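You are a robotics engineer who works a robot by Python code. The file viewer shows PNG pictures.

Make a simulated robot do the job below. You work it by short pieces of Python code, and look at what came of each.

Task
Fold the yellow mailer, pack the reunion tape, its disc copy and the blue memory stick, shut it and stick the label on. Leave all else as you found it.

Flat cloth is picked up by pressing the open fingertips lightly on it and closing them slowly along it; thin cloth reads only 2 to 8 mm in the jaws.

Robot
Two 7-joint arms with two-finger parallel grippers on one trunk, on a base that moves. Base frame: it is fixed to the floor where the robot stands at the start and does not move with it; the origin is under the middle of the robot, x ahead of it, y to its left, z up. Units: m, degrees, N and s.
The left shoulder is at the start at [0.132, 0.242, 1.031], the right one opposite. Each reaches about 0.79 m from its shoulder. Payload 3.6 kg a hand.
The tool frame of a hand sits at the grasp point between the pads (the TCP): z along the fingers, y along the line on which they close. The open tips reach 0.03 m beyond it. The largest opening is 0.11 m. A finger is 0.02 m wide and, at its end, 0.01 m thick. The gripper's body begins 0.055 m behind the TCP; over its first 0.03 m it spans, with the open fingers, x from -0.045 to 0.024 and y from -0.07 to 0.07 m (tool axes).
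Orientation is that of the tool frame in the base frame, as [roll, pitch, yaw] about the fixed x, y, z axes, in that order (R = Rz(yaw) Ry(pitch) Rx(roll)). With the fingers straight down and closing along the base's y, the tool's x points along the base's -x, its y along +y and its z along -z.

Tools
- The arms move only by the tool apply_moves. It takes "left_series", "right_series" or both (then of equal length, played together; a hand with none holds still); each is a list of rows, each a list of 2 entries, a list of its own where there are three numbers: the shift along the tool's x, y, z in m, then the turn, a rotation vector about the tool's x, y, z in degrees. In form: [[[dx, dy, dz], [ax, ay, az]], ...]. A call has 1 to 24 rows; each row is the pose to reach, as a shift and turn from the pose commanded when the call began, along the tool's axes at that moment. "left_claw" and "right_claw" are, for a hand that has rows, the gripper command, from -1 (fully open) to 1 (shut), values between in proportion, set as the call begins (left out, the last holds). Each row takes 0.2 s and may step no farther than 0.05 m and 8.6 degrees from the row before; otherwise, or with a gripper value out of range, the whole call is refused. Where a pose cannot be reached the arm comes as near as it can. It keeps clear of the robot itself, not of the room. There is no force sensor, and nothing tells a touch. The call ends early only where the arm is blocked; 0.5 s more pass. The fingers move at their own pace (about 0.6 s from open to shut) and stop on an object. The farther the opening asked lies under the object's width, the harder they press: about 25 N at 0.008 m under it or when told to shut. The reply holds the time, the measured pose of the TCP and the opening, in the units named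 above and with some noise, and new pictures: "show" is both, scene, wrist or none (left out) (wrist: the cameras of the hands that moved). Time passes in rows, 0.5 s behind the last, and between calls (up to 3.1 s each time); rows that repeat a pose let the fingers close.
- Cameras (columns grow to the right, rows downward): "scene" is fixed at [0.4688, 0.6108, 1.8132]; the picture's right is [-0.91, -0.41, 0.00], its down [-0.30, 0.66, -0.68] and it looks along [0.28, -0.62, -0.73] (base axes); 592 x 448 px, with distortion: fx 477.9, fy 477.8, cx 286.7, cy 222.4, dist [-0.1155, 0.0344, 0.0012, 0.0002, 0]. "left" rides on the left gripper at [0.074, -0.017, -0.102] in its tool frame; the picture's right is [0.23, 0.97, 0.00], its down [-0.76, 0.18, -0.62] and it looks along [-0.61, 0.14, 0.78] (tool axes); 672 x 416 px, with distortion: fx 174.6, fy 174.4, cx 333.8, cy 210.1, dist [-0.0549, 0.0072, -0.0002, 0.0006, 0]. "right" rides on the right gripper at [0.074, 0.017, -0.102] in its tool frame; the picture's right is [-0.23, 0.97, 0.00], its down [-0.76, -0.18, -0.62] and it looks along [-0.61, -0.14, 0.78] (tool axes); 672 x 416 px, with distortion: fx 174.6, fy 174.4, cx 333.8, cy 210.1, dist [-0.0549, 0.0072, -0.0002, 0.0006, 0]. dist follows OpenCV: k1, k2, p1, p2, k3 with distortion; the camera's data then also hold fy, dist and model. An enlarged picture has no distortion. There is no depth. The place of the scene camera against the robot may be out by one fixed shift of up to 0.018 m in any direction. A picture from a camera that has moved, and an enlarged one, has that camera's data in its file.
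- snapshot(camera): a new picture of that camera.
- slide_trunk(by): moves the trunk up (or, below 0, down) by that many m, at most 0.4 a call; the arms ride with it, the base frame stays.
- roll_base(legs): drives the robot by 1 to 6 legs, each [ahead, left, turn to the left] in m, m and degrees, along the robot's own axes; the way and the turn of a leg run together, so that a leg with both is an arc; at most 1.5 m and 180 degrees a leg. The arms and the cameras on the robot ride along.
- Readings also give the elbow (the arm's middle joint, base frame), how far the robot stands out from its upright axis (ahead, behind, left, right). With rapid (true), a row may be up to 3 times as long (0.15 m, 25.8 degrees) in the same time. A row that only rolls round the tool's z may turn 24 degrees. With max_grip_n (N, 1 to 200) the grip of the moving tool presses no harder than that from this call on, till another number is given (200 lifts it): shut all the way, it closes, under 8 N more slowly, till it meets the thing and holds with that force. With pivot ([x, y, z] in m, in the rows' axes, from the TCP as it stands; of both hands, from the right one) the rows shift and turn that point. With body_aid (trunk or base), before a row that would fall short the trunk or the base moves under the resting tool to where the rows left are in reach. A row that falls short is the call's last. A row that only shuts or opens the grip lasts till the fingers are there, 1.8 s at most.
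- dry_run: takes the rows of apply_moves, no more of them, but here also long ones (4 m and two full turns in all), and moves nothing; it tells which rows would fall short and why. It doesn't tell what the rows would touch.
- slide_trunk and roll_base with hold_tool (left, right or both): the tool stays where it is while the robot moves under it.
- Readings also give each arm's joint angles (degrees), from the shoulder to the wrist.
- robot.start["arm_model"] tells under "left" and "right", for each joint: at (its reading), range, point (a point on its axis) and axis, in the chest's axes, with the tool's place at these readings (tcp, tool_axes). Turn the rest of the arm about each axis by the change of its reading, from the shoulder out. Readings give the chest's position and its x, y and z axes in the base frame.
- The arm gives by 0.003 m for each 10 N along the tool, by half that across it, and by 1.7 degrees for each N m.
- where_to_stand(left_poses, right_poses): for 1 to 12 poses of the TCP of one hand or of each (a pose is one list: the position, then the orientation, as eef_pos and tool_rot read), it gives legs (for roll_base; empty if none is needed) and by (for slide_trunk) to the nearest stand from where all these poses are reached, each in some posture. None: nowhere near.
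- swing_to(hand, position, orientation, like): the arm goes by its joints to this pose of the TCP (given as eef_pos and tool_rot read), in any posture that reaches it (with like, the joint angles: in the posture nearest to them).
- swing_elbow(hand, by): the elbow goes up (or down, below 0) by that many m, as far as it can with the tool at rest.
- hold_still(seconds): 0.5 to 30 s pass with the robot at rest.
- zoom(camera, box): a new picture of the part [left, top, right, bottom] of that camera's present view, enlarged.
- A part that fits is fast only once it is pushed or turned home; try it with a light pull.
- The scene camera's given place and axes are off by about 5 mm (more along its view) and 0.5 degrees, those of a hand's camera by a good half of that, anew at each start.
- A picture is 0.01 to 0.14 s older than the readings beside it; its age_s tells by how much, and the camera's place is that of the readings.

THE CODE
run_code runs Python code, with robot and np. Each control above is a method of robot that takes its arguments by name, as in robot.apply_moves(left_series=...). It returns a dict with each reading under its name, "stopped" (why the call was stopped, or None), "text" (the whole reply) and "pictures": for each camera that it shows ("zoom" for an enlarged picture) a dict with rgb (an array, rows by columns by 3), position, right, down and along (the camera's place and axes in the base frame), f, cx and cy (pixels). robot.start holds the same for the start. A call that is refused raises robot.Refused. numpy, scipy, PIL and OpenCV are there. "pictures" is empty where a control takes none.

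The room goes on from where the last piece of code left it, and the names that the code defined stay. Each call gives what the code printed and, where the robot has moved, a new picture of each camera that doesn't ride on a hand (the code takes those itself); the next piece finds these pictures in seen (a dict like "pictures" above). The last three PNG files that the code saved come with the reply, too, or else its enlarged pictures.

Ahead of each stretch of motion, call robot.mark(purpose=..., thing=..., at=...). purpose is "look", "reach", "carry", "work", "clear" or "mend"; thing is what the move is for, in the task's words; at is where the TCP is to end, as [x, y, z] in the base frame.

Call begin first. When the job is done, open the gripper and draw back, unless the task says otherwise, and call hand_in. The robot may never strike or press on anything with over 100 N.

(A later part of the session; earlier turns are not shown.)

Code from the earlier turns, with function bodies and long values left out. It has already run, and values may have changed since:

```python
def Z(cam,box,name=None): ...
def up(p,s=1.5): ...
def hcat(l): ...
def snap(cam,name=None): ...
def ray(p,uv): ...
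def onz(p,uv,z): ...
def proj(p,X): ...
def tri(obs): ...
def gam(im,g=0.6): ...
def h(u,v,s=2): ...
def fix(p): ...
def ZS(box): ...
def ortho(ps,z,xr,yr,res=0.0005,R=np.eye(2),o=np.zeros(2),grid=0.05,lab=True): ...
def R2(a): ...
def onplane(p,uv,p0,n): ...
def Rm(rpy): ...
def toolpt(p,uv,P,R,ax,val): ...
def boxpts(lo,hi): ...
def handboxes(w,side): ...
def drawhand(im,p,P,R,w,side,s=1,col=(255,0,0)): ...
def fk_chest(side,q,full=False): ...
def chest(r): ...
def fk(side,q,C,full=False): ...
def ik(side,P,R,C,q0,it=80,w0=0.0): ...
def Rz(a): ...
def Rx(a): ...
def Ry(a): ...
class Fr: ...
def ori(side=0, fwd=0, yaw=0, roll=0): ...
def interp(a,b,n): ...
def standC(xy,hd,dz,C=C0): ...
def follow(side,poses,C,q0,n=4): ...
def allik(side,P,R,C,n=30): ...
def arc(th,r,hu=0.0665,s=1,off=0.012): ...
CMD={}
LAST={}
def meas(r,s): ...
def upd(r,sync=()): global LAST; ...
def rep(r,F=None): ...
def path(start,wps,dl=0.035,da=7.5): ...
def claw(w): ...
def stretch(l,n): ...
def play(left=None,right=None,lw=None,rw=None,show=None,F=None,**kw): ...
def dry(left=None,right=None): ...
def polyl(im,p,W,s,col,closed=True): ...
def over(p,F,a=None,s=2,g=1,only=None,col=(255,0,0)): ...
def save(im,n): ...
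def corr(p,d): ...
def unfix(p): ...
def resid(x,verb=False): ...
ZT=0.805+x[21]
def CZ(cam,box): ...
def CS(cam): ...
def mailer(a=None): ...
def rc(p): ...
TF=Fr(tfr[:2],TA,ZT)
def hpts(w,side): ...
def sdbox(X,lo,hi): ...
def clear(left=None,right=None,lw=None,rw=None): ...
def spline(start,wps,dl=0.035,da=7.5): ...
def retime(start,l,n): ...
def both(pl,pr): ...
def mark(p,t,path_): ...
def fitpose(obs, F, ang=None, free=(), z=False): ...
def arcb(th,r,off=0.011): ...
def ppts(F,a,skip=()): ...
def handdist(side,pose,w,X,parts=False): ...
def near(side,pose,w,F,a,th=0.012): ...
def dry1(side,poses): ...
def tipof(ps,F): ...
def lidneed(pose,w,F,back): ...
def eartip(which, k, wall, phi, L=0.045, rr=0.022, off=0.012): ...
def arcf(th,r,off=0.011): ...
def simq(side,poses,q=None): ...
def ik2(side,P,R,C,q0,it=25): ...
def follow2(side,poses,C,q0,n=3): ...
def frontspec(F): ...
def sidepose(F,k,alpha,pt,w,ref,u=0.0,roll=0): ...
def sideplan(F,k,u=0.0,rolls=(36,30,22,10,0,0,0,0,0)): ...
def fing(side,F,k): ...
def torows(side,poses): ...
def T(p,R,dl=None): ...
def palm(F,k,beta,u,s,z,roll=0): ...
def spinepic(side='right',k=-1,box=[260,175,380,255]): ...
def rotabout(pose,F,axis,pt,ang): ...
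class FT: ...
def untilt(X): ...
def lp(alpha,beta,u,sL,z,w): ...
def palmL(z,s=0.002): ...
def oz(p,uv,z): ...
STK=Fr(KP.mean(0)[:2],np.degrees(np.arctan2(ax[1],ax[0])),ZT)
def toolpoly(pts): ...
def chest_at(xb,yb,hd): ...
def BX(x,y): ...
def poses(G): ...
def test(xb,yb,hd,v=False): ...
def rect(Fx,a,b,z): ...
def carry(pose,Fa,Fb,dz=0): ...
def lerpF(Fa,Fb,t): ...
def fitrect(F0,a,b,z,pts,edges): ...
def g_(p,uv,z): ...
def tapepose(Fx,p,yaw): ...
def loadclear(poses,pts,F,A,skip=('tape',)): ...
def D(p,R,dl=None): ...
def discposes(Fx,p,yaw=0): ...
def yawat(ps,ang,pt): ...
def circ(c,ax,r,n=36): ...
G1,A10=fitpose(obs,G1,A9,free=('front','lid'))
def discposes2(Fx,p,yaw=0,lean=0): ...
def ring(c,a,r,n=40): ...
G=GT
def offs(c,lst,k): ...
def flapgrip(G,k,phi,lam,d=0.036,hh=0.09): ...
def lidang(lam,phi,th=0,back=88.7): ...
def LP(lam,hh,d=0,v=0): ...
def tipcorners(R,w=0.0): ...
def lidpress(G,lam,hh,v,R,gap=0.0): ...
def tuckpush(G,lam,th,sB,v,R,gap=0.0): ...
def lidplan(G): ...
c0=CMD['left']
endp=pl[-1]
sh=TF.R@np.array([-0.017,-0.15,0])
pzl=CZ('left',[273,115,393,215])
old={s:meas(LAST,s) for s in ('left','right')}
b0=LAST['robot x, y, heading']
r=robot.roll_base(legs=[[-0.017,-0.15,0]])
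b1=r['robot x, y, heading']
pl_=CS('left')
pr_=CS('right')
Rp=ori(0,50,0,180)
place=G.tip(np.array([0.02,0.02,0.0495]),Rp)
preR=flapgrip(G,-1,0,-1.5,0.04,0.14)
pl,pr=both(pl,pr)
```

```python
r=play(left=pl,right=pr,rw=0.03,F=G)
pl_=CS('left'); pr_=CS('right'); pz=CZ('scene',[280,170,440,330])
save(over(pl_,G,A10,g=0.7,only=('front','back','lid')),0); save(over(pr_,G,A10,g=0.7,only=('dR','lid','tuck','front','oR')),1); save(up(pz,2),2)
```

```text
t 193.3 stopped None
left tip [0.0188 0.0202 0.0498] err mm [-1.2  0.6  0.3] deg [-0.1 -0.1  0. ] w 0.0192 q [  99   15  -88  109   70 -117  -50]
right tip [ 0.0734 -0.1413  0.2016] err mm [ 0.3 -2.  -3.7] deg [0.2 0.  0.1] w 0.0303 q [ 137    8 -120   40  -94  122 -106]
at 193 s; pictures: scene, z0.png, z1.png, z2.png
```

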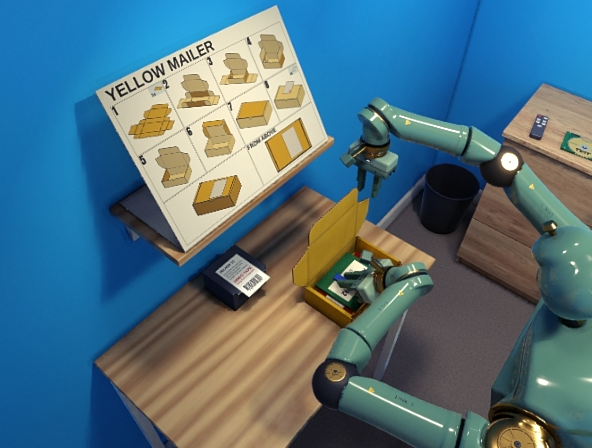

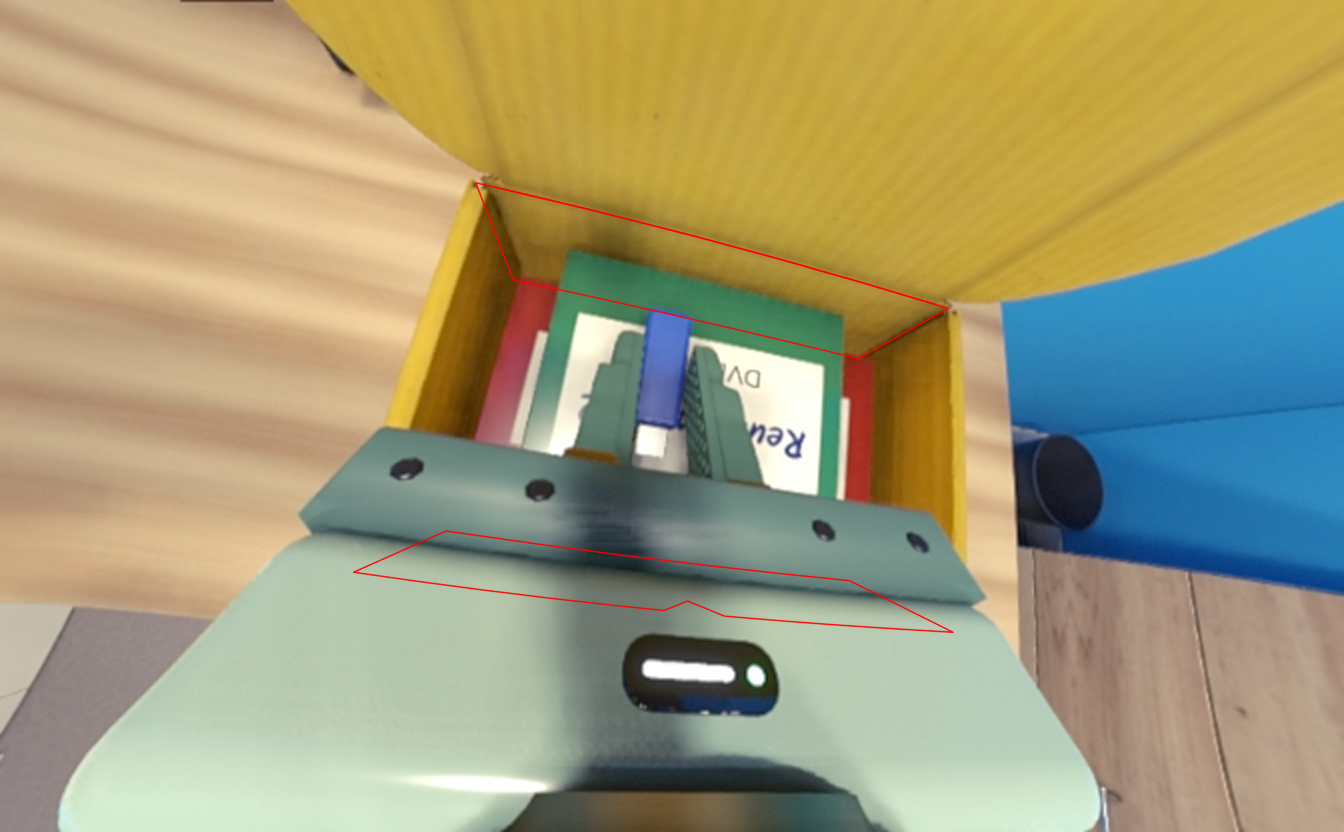

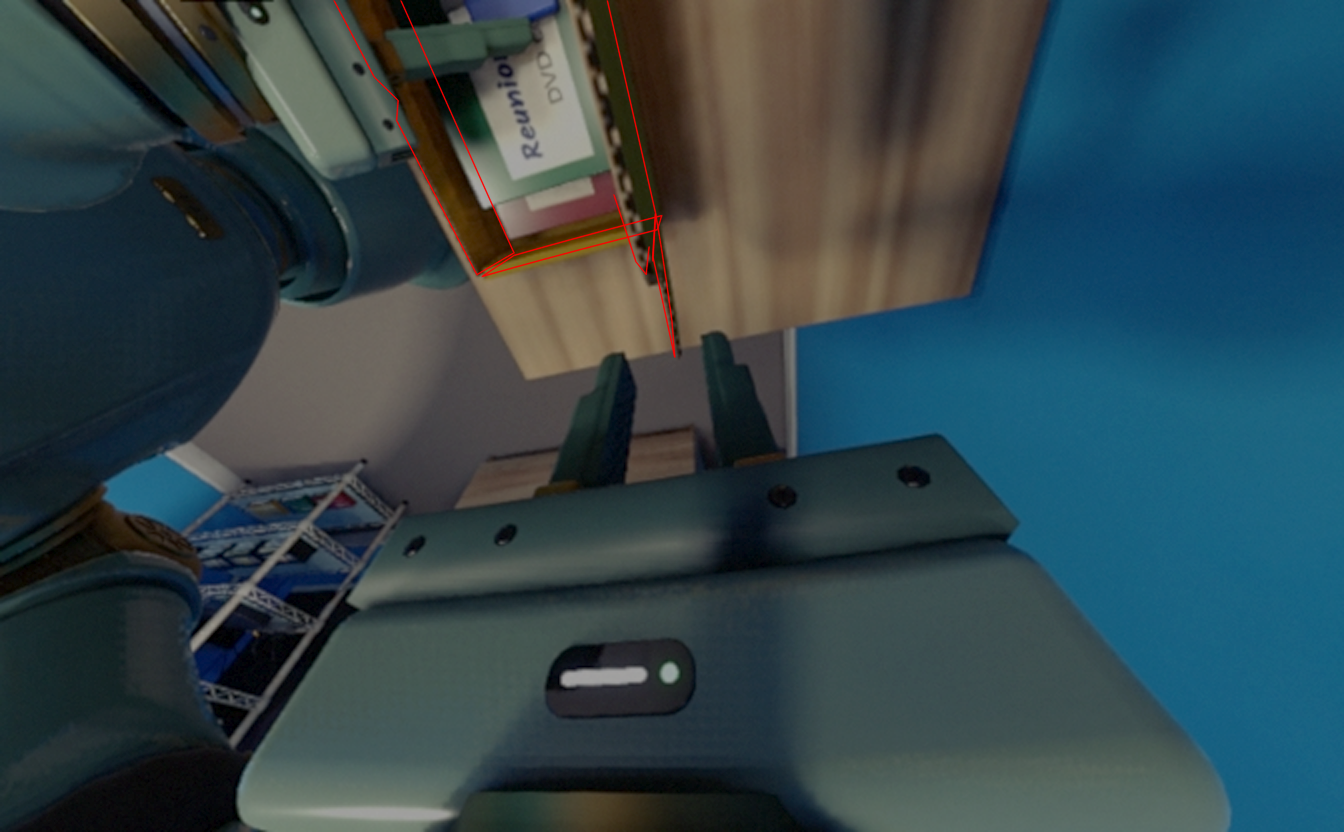

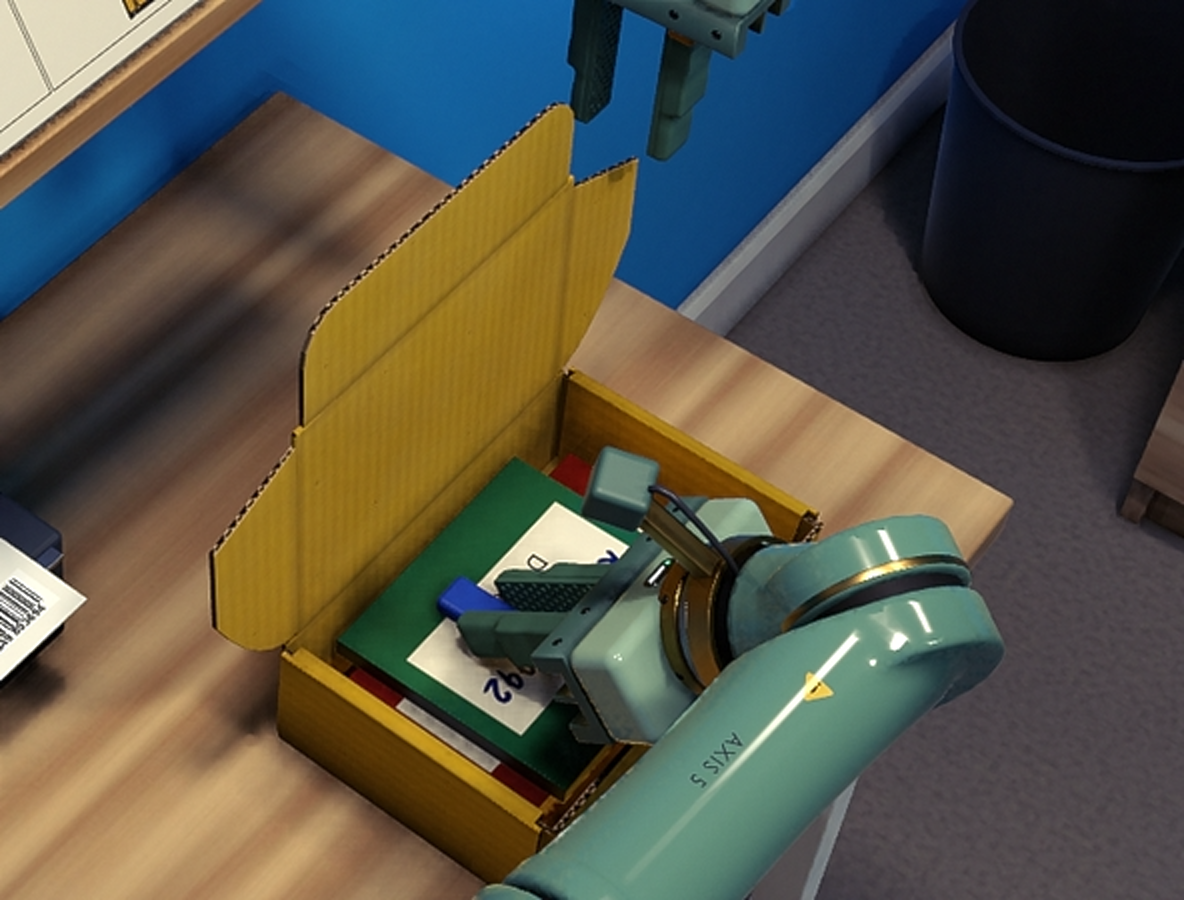

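```python
c0=CMD['left']
preL=flapgrip(G,1,0,-1.5,0.04,0.14)
pl=[c0]+spline(c0,[T((0.014,0.02,0.075),Rp,0.02),T((-0.005,0.06,0.14),ori(0,36,0,162)),T((0.02,0.125,0.2),ori(0,14,0,118)),preL],dl=0.035)
clear(pl,None,0.03,0.03)
for a in pl: print(tipof(a,G).round(3),near('left',a,0.03,G,A10,0.03))
dry(pl)
```

```text
n 19 {'Ltable': (0.0418, 0), 'Lshelf': (0.0076, 18)}
[0.02  0.02  0.049] ['body-front 25']
[0.016 0.02  0.065] []
[0.013 0.022 0.083] []
[0.008 0.032 0.103] []
[0.001 0.046 0.122] []
[-0.004  0.058  0.138] []
[-0.007  0.068  0.149] []
[-0.008  0.078  0.16 ] []
[-0.006  0.089  0.17 ] []
[-0.003  0.099  0.179] []
[0.001 0.108 0.187] []
[0.007 0.116 0.193] []
[0.013 0.122 0.197] []
[0.02  0.125 0.2  ] []
[0.029 0.127 0.202] []
[0.038 0.13  0.203] ['f-lid 24', 'f-tuck 25', 'f-dL 26']
[0.049 0.133 0.204] ['f-lid 22', 'f-tuck 23', 'f-dL 21']
[0.06  0.137 0.205] ['f-lid 26', 'f-tuck 30', 'f-dL 22']
[0.073 0.14  0.205] ['f-dL 26']
every row is in reach
at 193 s; pictures: scene
```

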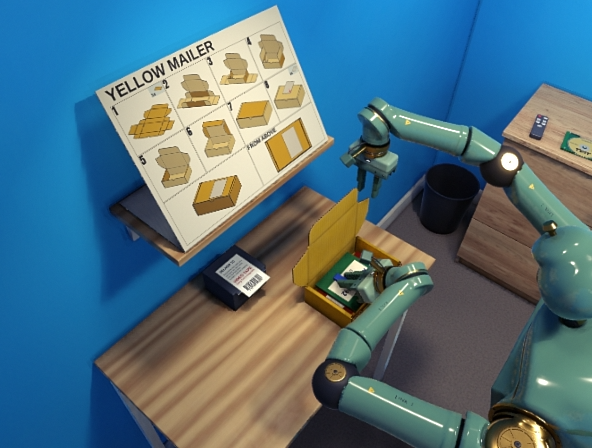

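```python
def shf(p,du=0,dv=0,dz=0): return (p[0]+G.R@np.array([du,dv,dz]),p[1])
preL=shf(flapgrip(G,1,0,3,0.04,0.138),0.011)
pl=spline(c0,[T((0.014,0.02,0.075),Rp,0.02),T((-0.005,0.06,0.14),ori(0,36,0,162)),T((0.022,0.128,0.2),ori(0,15,0,116)),preL],dl=0.035)
clear(pl,None,0.03,0.03)
mark('clear','blue memory stick',pl[:3])
r=play(left=[c0,c0]+pl[:3],lw=0.03,F=G,max_grip_n=200)
mark('reach','lid dust flaps',[flapgrip(G,1,0,3,0.04)])
r=play(left=pl[3:],F=G)
pl_=CS('left'); pr_=CS('right'); pz=CZ('scene',[260,130,460,330])
save(over(pl_,G,A10,g=0.7,only=('dL','lid','tuck','front','oL')),0); save(over(pr_,G,A10,g=0.7,only=('dR','lid','tuck','front','oR')),1); save(up(pz,2),2)
```

```text
n 18 {'Lshelf': (0.0248, 17)}
t 195.0 stopped None
left tip [0.0056 0.0331 0.1023] err mm [-1.8  2.8  0.4] deg [-0.2  0.1 -0.3] w 0.0303 q [ 105   17  -82  112   85 -122  -46]
right tip [ 0.0741 -0.1416  0.2013] err mm [ 0.8 -2.4 -4. ] deg [ 0.2 -0.1  0. ] w 0.0303 q [ 137    8 -120   40  -94  122 -106]
t 198.4 stopped None
left tip [0.0711 0.14   0.2022] err mm [-1.4  1.  -0.9] deg [-0.3  0.2  0.2] w 0.0303 q [ 129   12  -90   50  148 -130   -4]
right tip [ 0.074  -0.1413  0.2016] err mm [ 0.7 -2.1 -3.7] deg [ 0.2 -0.1  0. ] w 0.0303 q [ 137    8 -120   40  -94  122 -106]
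at 198 s; pictures: scene, z0.png, z1.png, z2.png
```

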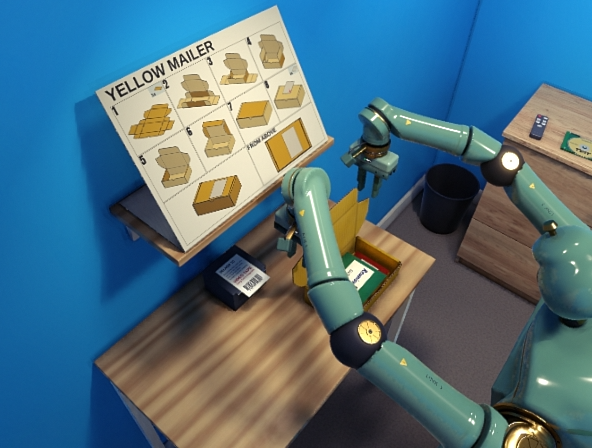

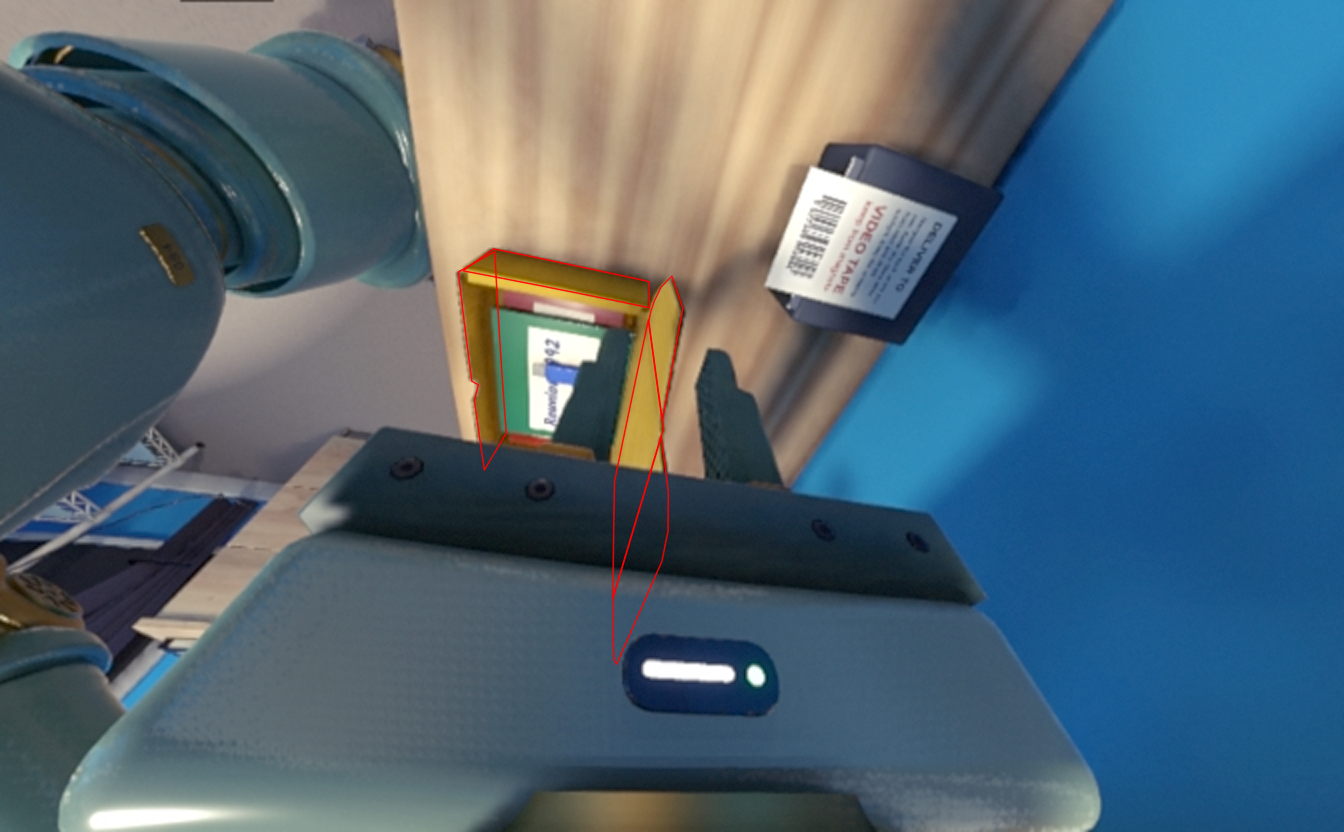

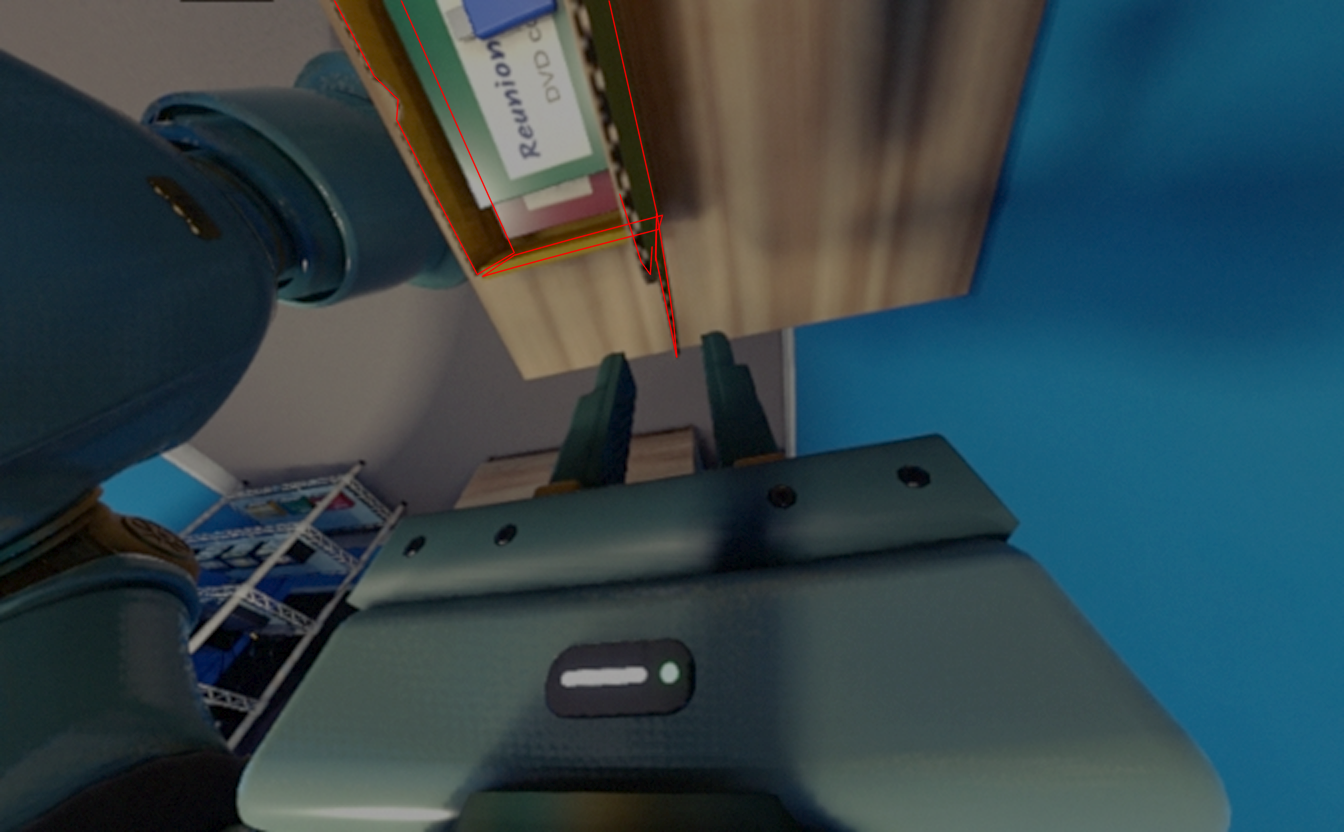

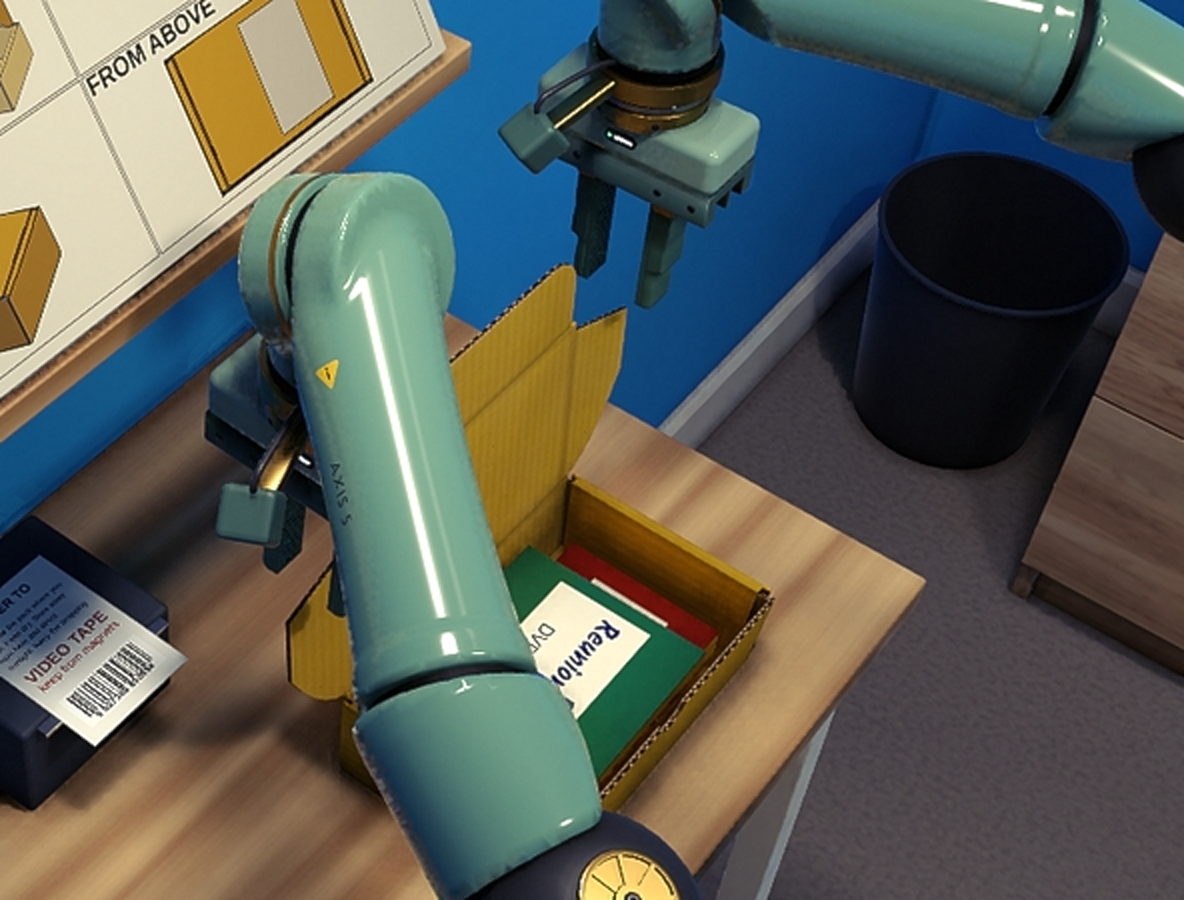

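```python
LABP=[pl_]
def FG(k,phi,lam,d=0.04,hh=0.09):
    p=flapgrip(G,k,phi,lam,d,hh)
    return shf(p,0,0,0.002) if k<0 else p
gl,gr=FG(1,0,3),FG(-1,0,3)
pl=path(CMD['left'],[shf(gl,0.009)],dl=0.02); pr=path(CMD['right'],[shf(gr,0.009)],dl=0.02)
pl,pr=both(pl,pr)
r=play(left=pl,right=pr,F=G)
pl_=CS('left'); pr_=CS('right')
save(over(pl_,G,A10,g=0.7,only=('dL','lid','tuck','front','oL')),0); save(over(pr_,G,A10,g=0.7,only=('dR','lid','tuck','front','oR')),1)
```

```text
t 199.6 stopped None
left tip [0.0716 0.1406 0.1536] err mm [-1.4  1.6 -1.6] deg [-0.3 -0.   0.1] w 0.0303 q [ 123   16  -89   57  141 -124   -4]
right tip [ 0.0734 -0.1419  0.1548] err mm [-0.5 -2.3 -2.4] deg [0.1 0.1 0. ] w 0.0303 q [ 135   16 -115   58  -96  107  -88]
at 200 s; pictures: scene, z0.png, z1.png
```

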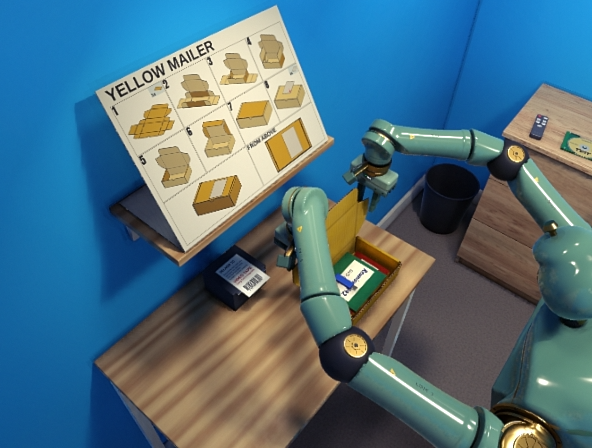

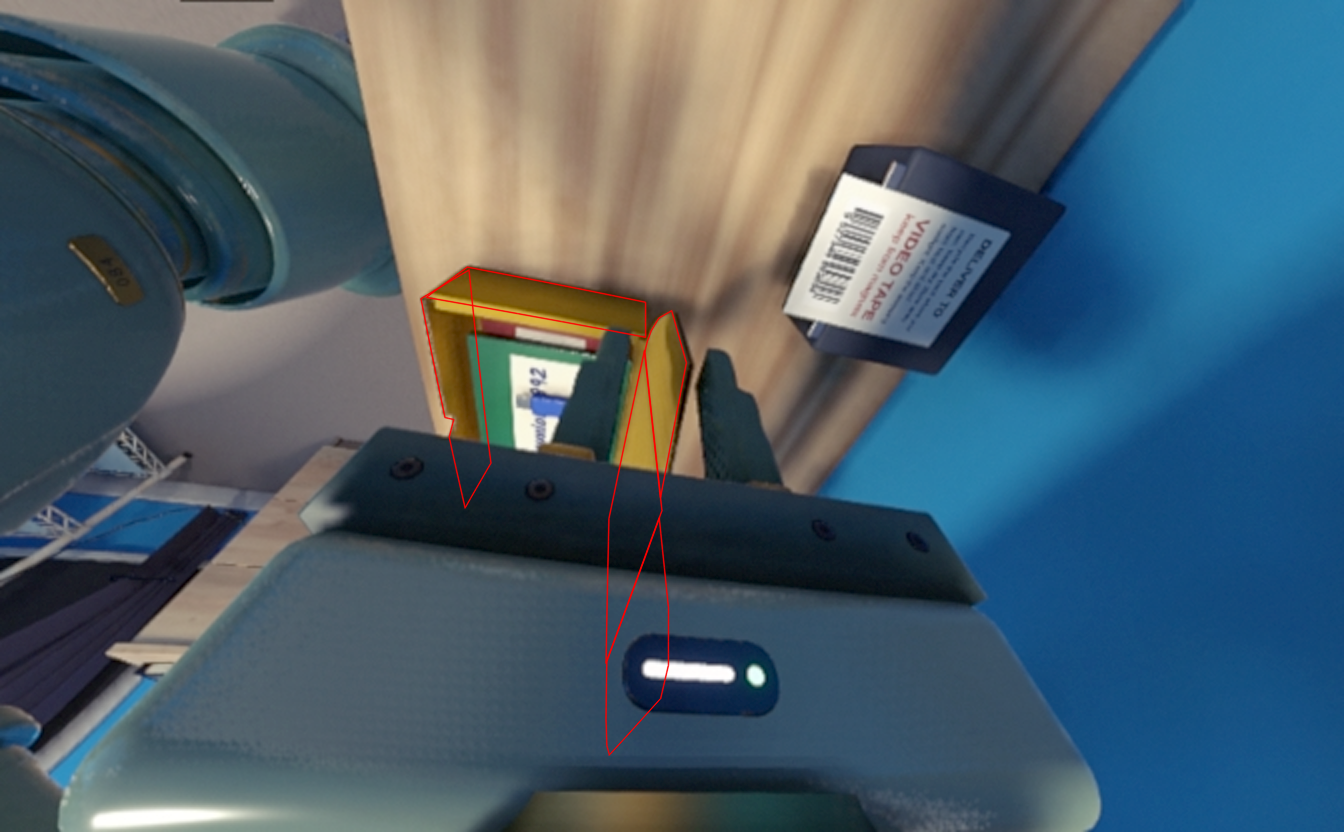

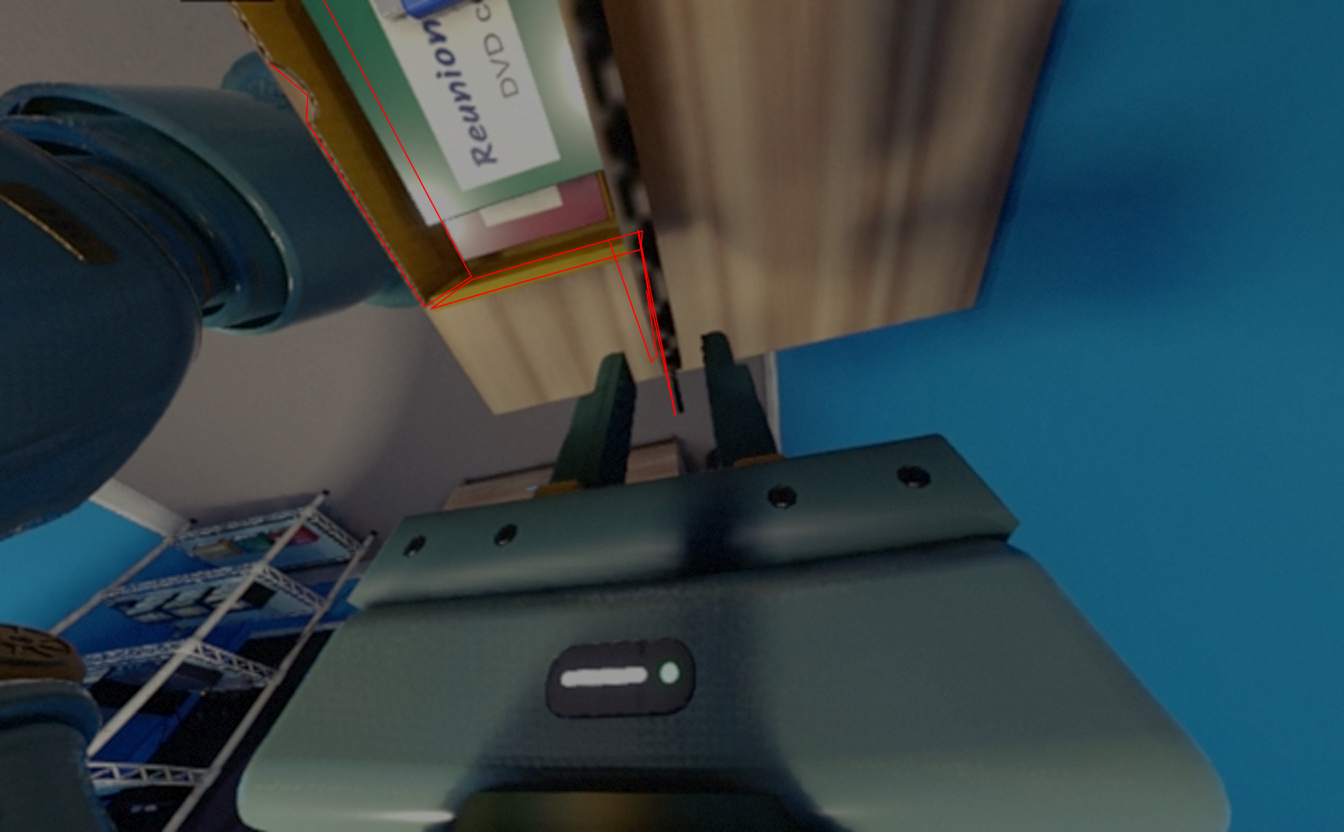

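```python
LABP.append(pl_)
def FG(k,phi,lam,d=0.04,hh=0.09):
    p=flapgrip(G,k,phi,lam,d,hh)
    return shf(p,0.0005,0.002,0.002) if k<0 else shf(p,0.0015,-0.001,0.001)
gl,gr=FG(1,0,3),FG(-1,0,3)
mark('work','lid dust flaps',[FG(1,95,51)])
r=play(left=[shf(gl,0.004),gl,gl,gl,gl],right=[shf(gr,0.004),gr,gr,gr,gr],lw=0.0,rw=0.0,F=G,max_grip_n=8)
pl_=CS('left'); pr_=CS('right'); A=lidang(3,0)
save(over(pl_,G,A,g=0.7,only=('dL','lid','tuck','front','oL')),0); save(over(pr_,G,A,g=0.7,only=('dR','lid','tuck','front','oR')),1)
```

```text
t 201.3 stopped None
left tip [0.0641 0.1406 0.1557] err mm [-1.3  2.4 -0.5] deg [-0.1 -0.3  0.2] w 0.0033 q [ 124   17  -90   60  141 -123   -2]
right tip [ 0.0646 -0.1389  0.1558] err mm [-0.4 -1.3 -1.4] deg [0.1 0.2 0. ] w 0.0082 q [ 136   18 -114   61  -96  107  -86]
at 201 s; pictures: scene, z0.png, z1.png
```

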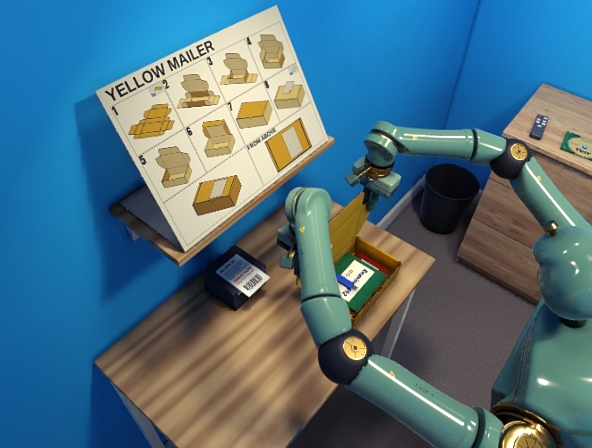

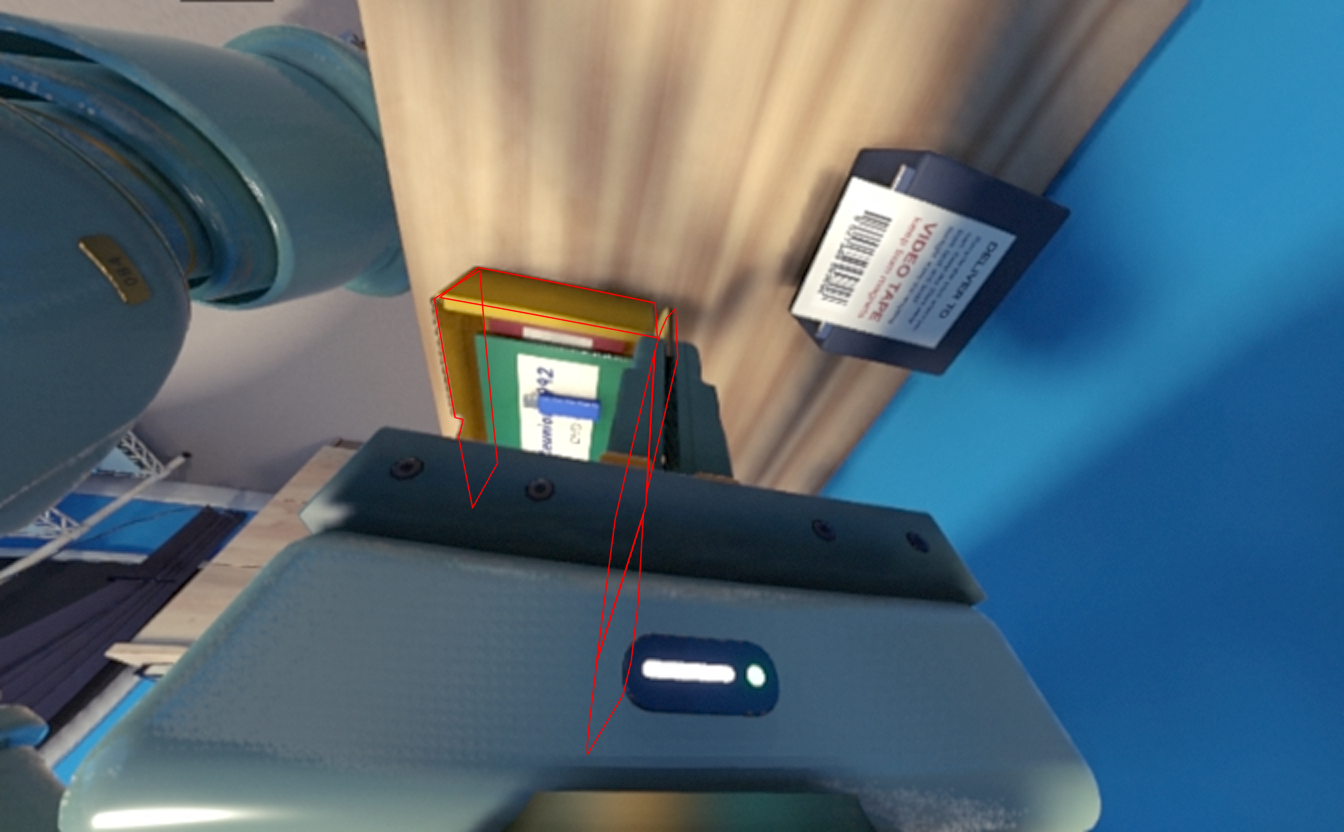

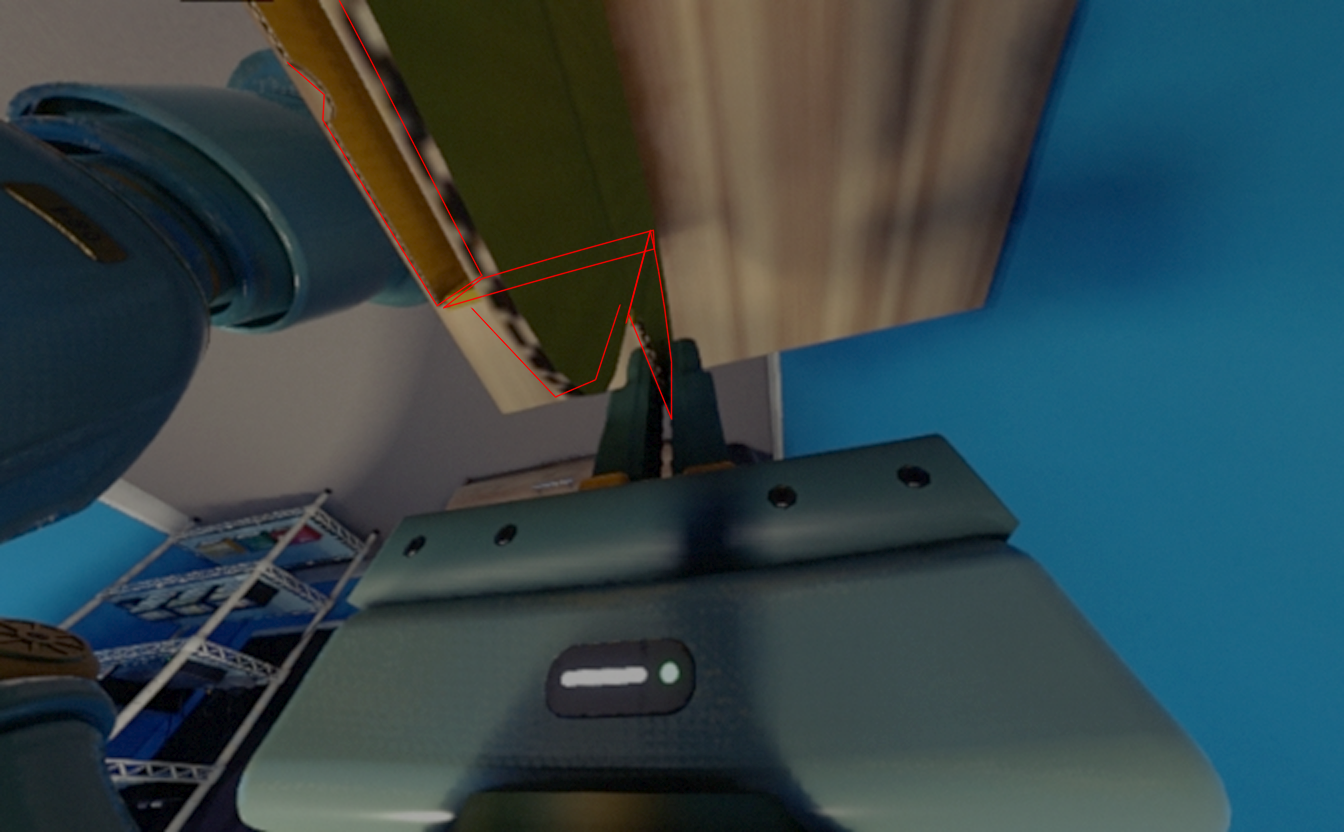

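```python
r=robot.snapshot(camera='right'); print({k:v for k,v in r.items() if 'width' in k or k=='t'})
seq=[(p,3+6*(p/95)**2) for p in np.linspace(0,95,14)[1:]]
L_=[FG(1,*s) for s in seq]; R__=[FG(-1,*s) for s in seq]
seq2=[(95,l) for l in np.linspace(9,51,8)[1:]]
L2_=[FG(1,*s) for s in seq2]; R2__=[FG(-1,*s) for s in seq2]
clear(L_+L2_,R__+R2__,0.003,0.003)
dry(L_+L2_,R__+R2__)
```

```text
{}
n 20 {'Lshelf': (0.0376, 0), 'Rshelf': (0.0335, 6)}
every row is in reach
at 201 s; pictures: scene
```

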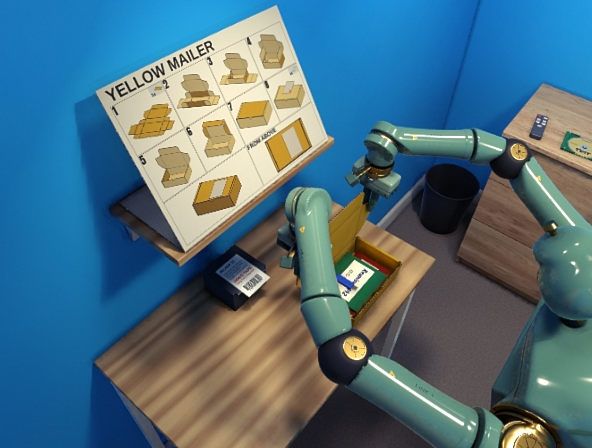

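```python
r=play(left=L_,right=R__,F=G)
pl_=CS('left'); pr_=CS('right'); pz=CZ('scene',[260,130,460,330]); A=lidang(9,95)
save(over(pl_,G,A,g=0.7,only=('dL','lid','tuck','front','oL','iL')),0); save(over(pr_,G,A,g=0.7,only=('dR','lid','tuck','back','oR')),1); save(over(pz,G,A,only=('dL','dR','lid','tuck','front','oL')),2)
```

```text
t 204.5 stopped None
left tip [0.0164 0.0959 0.1474] err mm [-0.5  1.  -1.5] deg [-0.  -0.2 -0.3] w 0.0024 q [ 139   18 -111   82  142  -96   92]
right tip [ 0.0176 -0.0967  0.15  ] err mm [ 0.7 -3.   0.1] deg [ 0.3 -0.1  0. ] w 0.0025 q [ 136   23 -106   84 -103  101   31]
at 205 s; pictures: scene, z0.png, z1.png, z2.png
```

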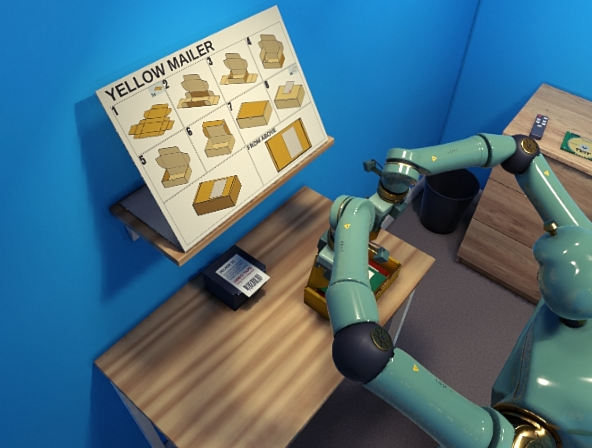

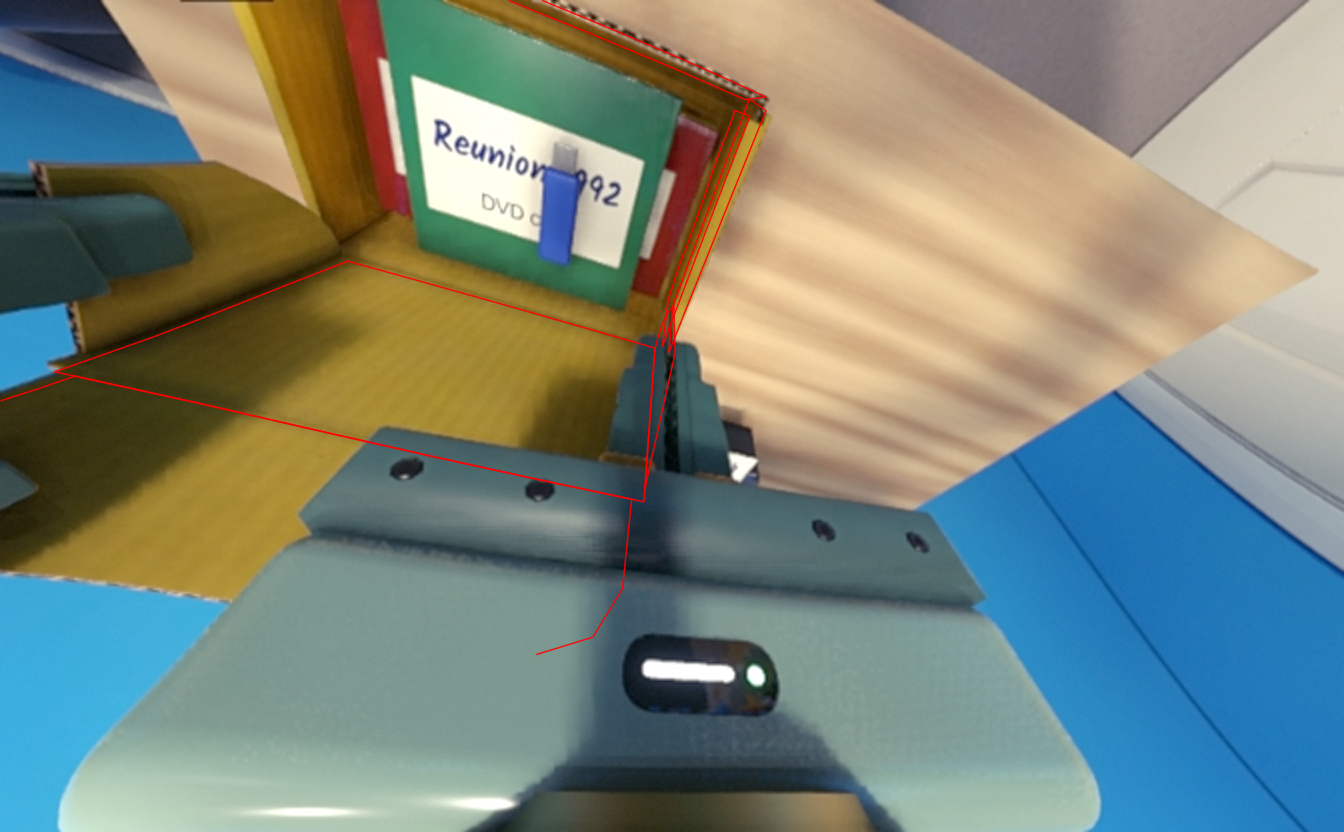

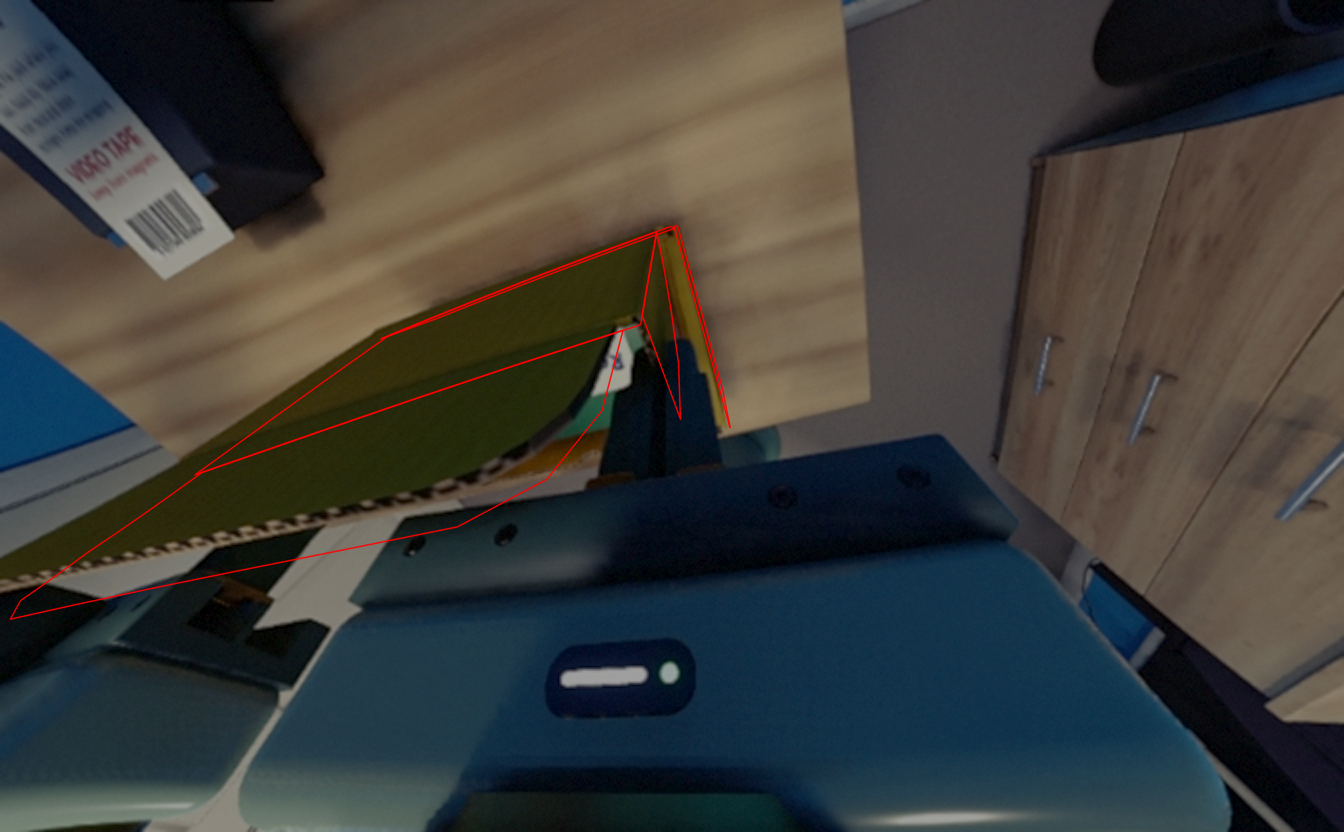

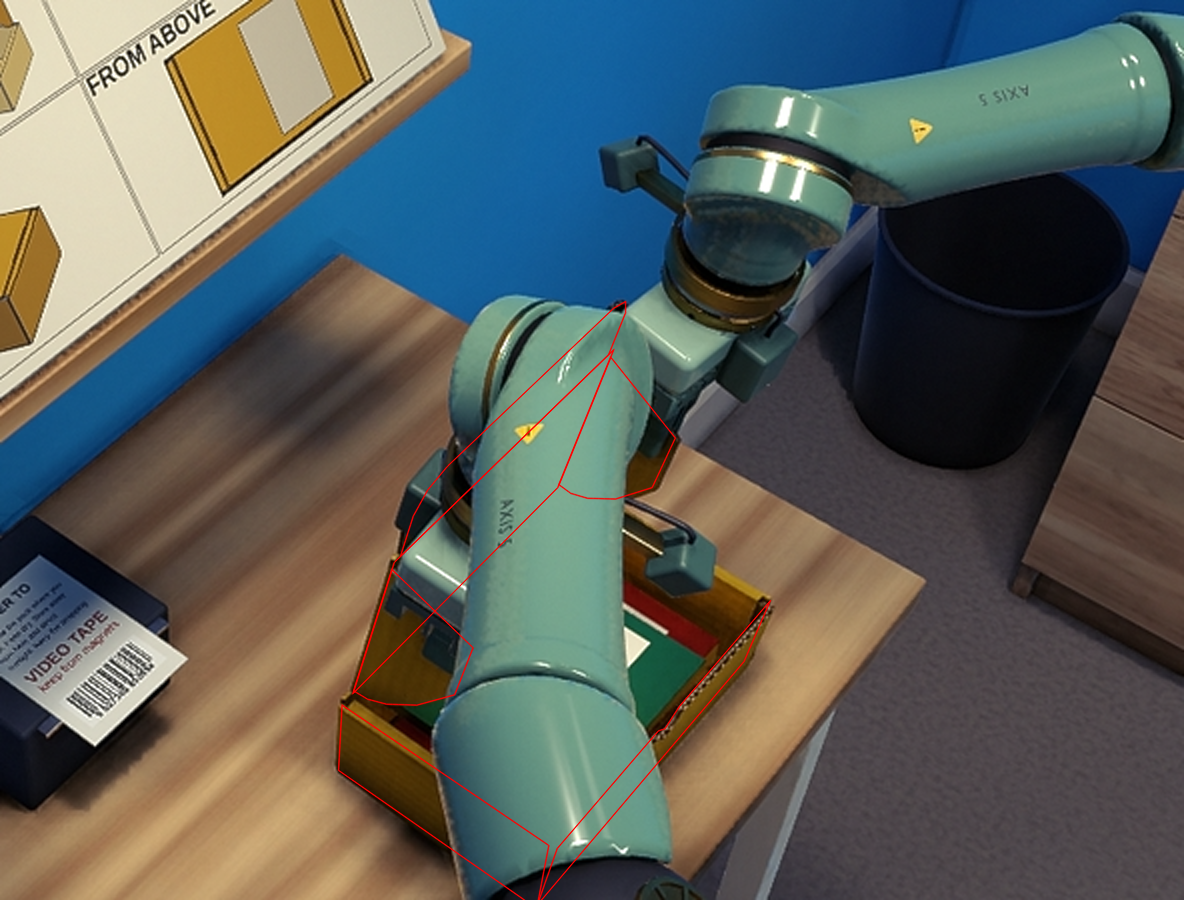

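```python
seq2=[(95,l) for l in np.linspace(9,51,9)[1:]]
L2_=[FG(1,*s) for s in seq2]; R2__=[FG(-1,*s) for s in seq2]
r=play(left=L2_,right=R2__,F=G)
pl_=CS('left'); pr_=CS('right'); pz=CZ('scene',[280,170,440,330]); A=lidang(51,95)
save(over(pl_,G,A,g=0.7,only=('dR','lid','front','oL','iL')),0); save(over(pr_,G,A,g=0.7,only=('dR','lid','tuck','back','oR')),1); save(over(pz,G,A,only=('dL','dR','lid','tuck','front','oL')),2)
```

```text
t 206.6 stopped None
left tip [-0.0248  0.0972  0.0922] err mm [0.1 2.2 0. ] deg [-0.2 -0.5 -0.2] w 0.0024 q [ 142   20 -124  129   75  -86  151]
right tip [-0.0243 -0.0958  0.0934] err mm [ 0.7 -2.   0.4] deg [ 0.  -0.2 -0.1] w 0.0026 q [ 136   30 -118  132 -160   92   89]
at 207 s; pictures: scene, z0.png, z1.png, z2.png
```

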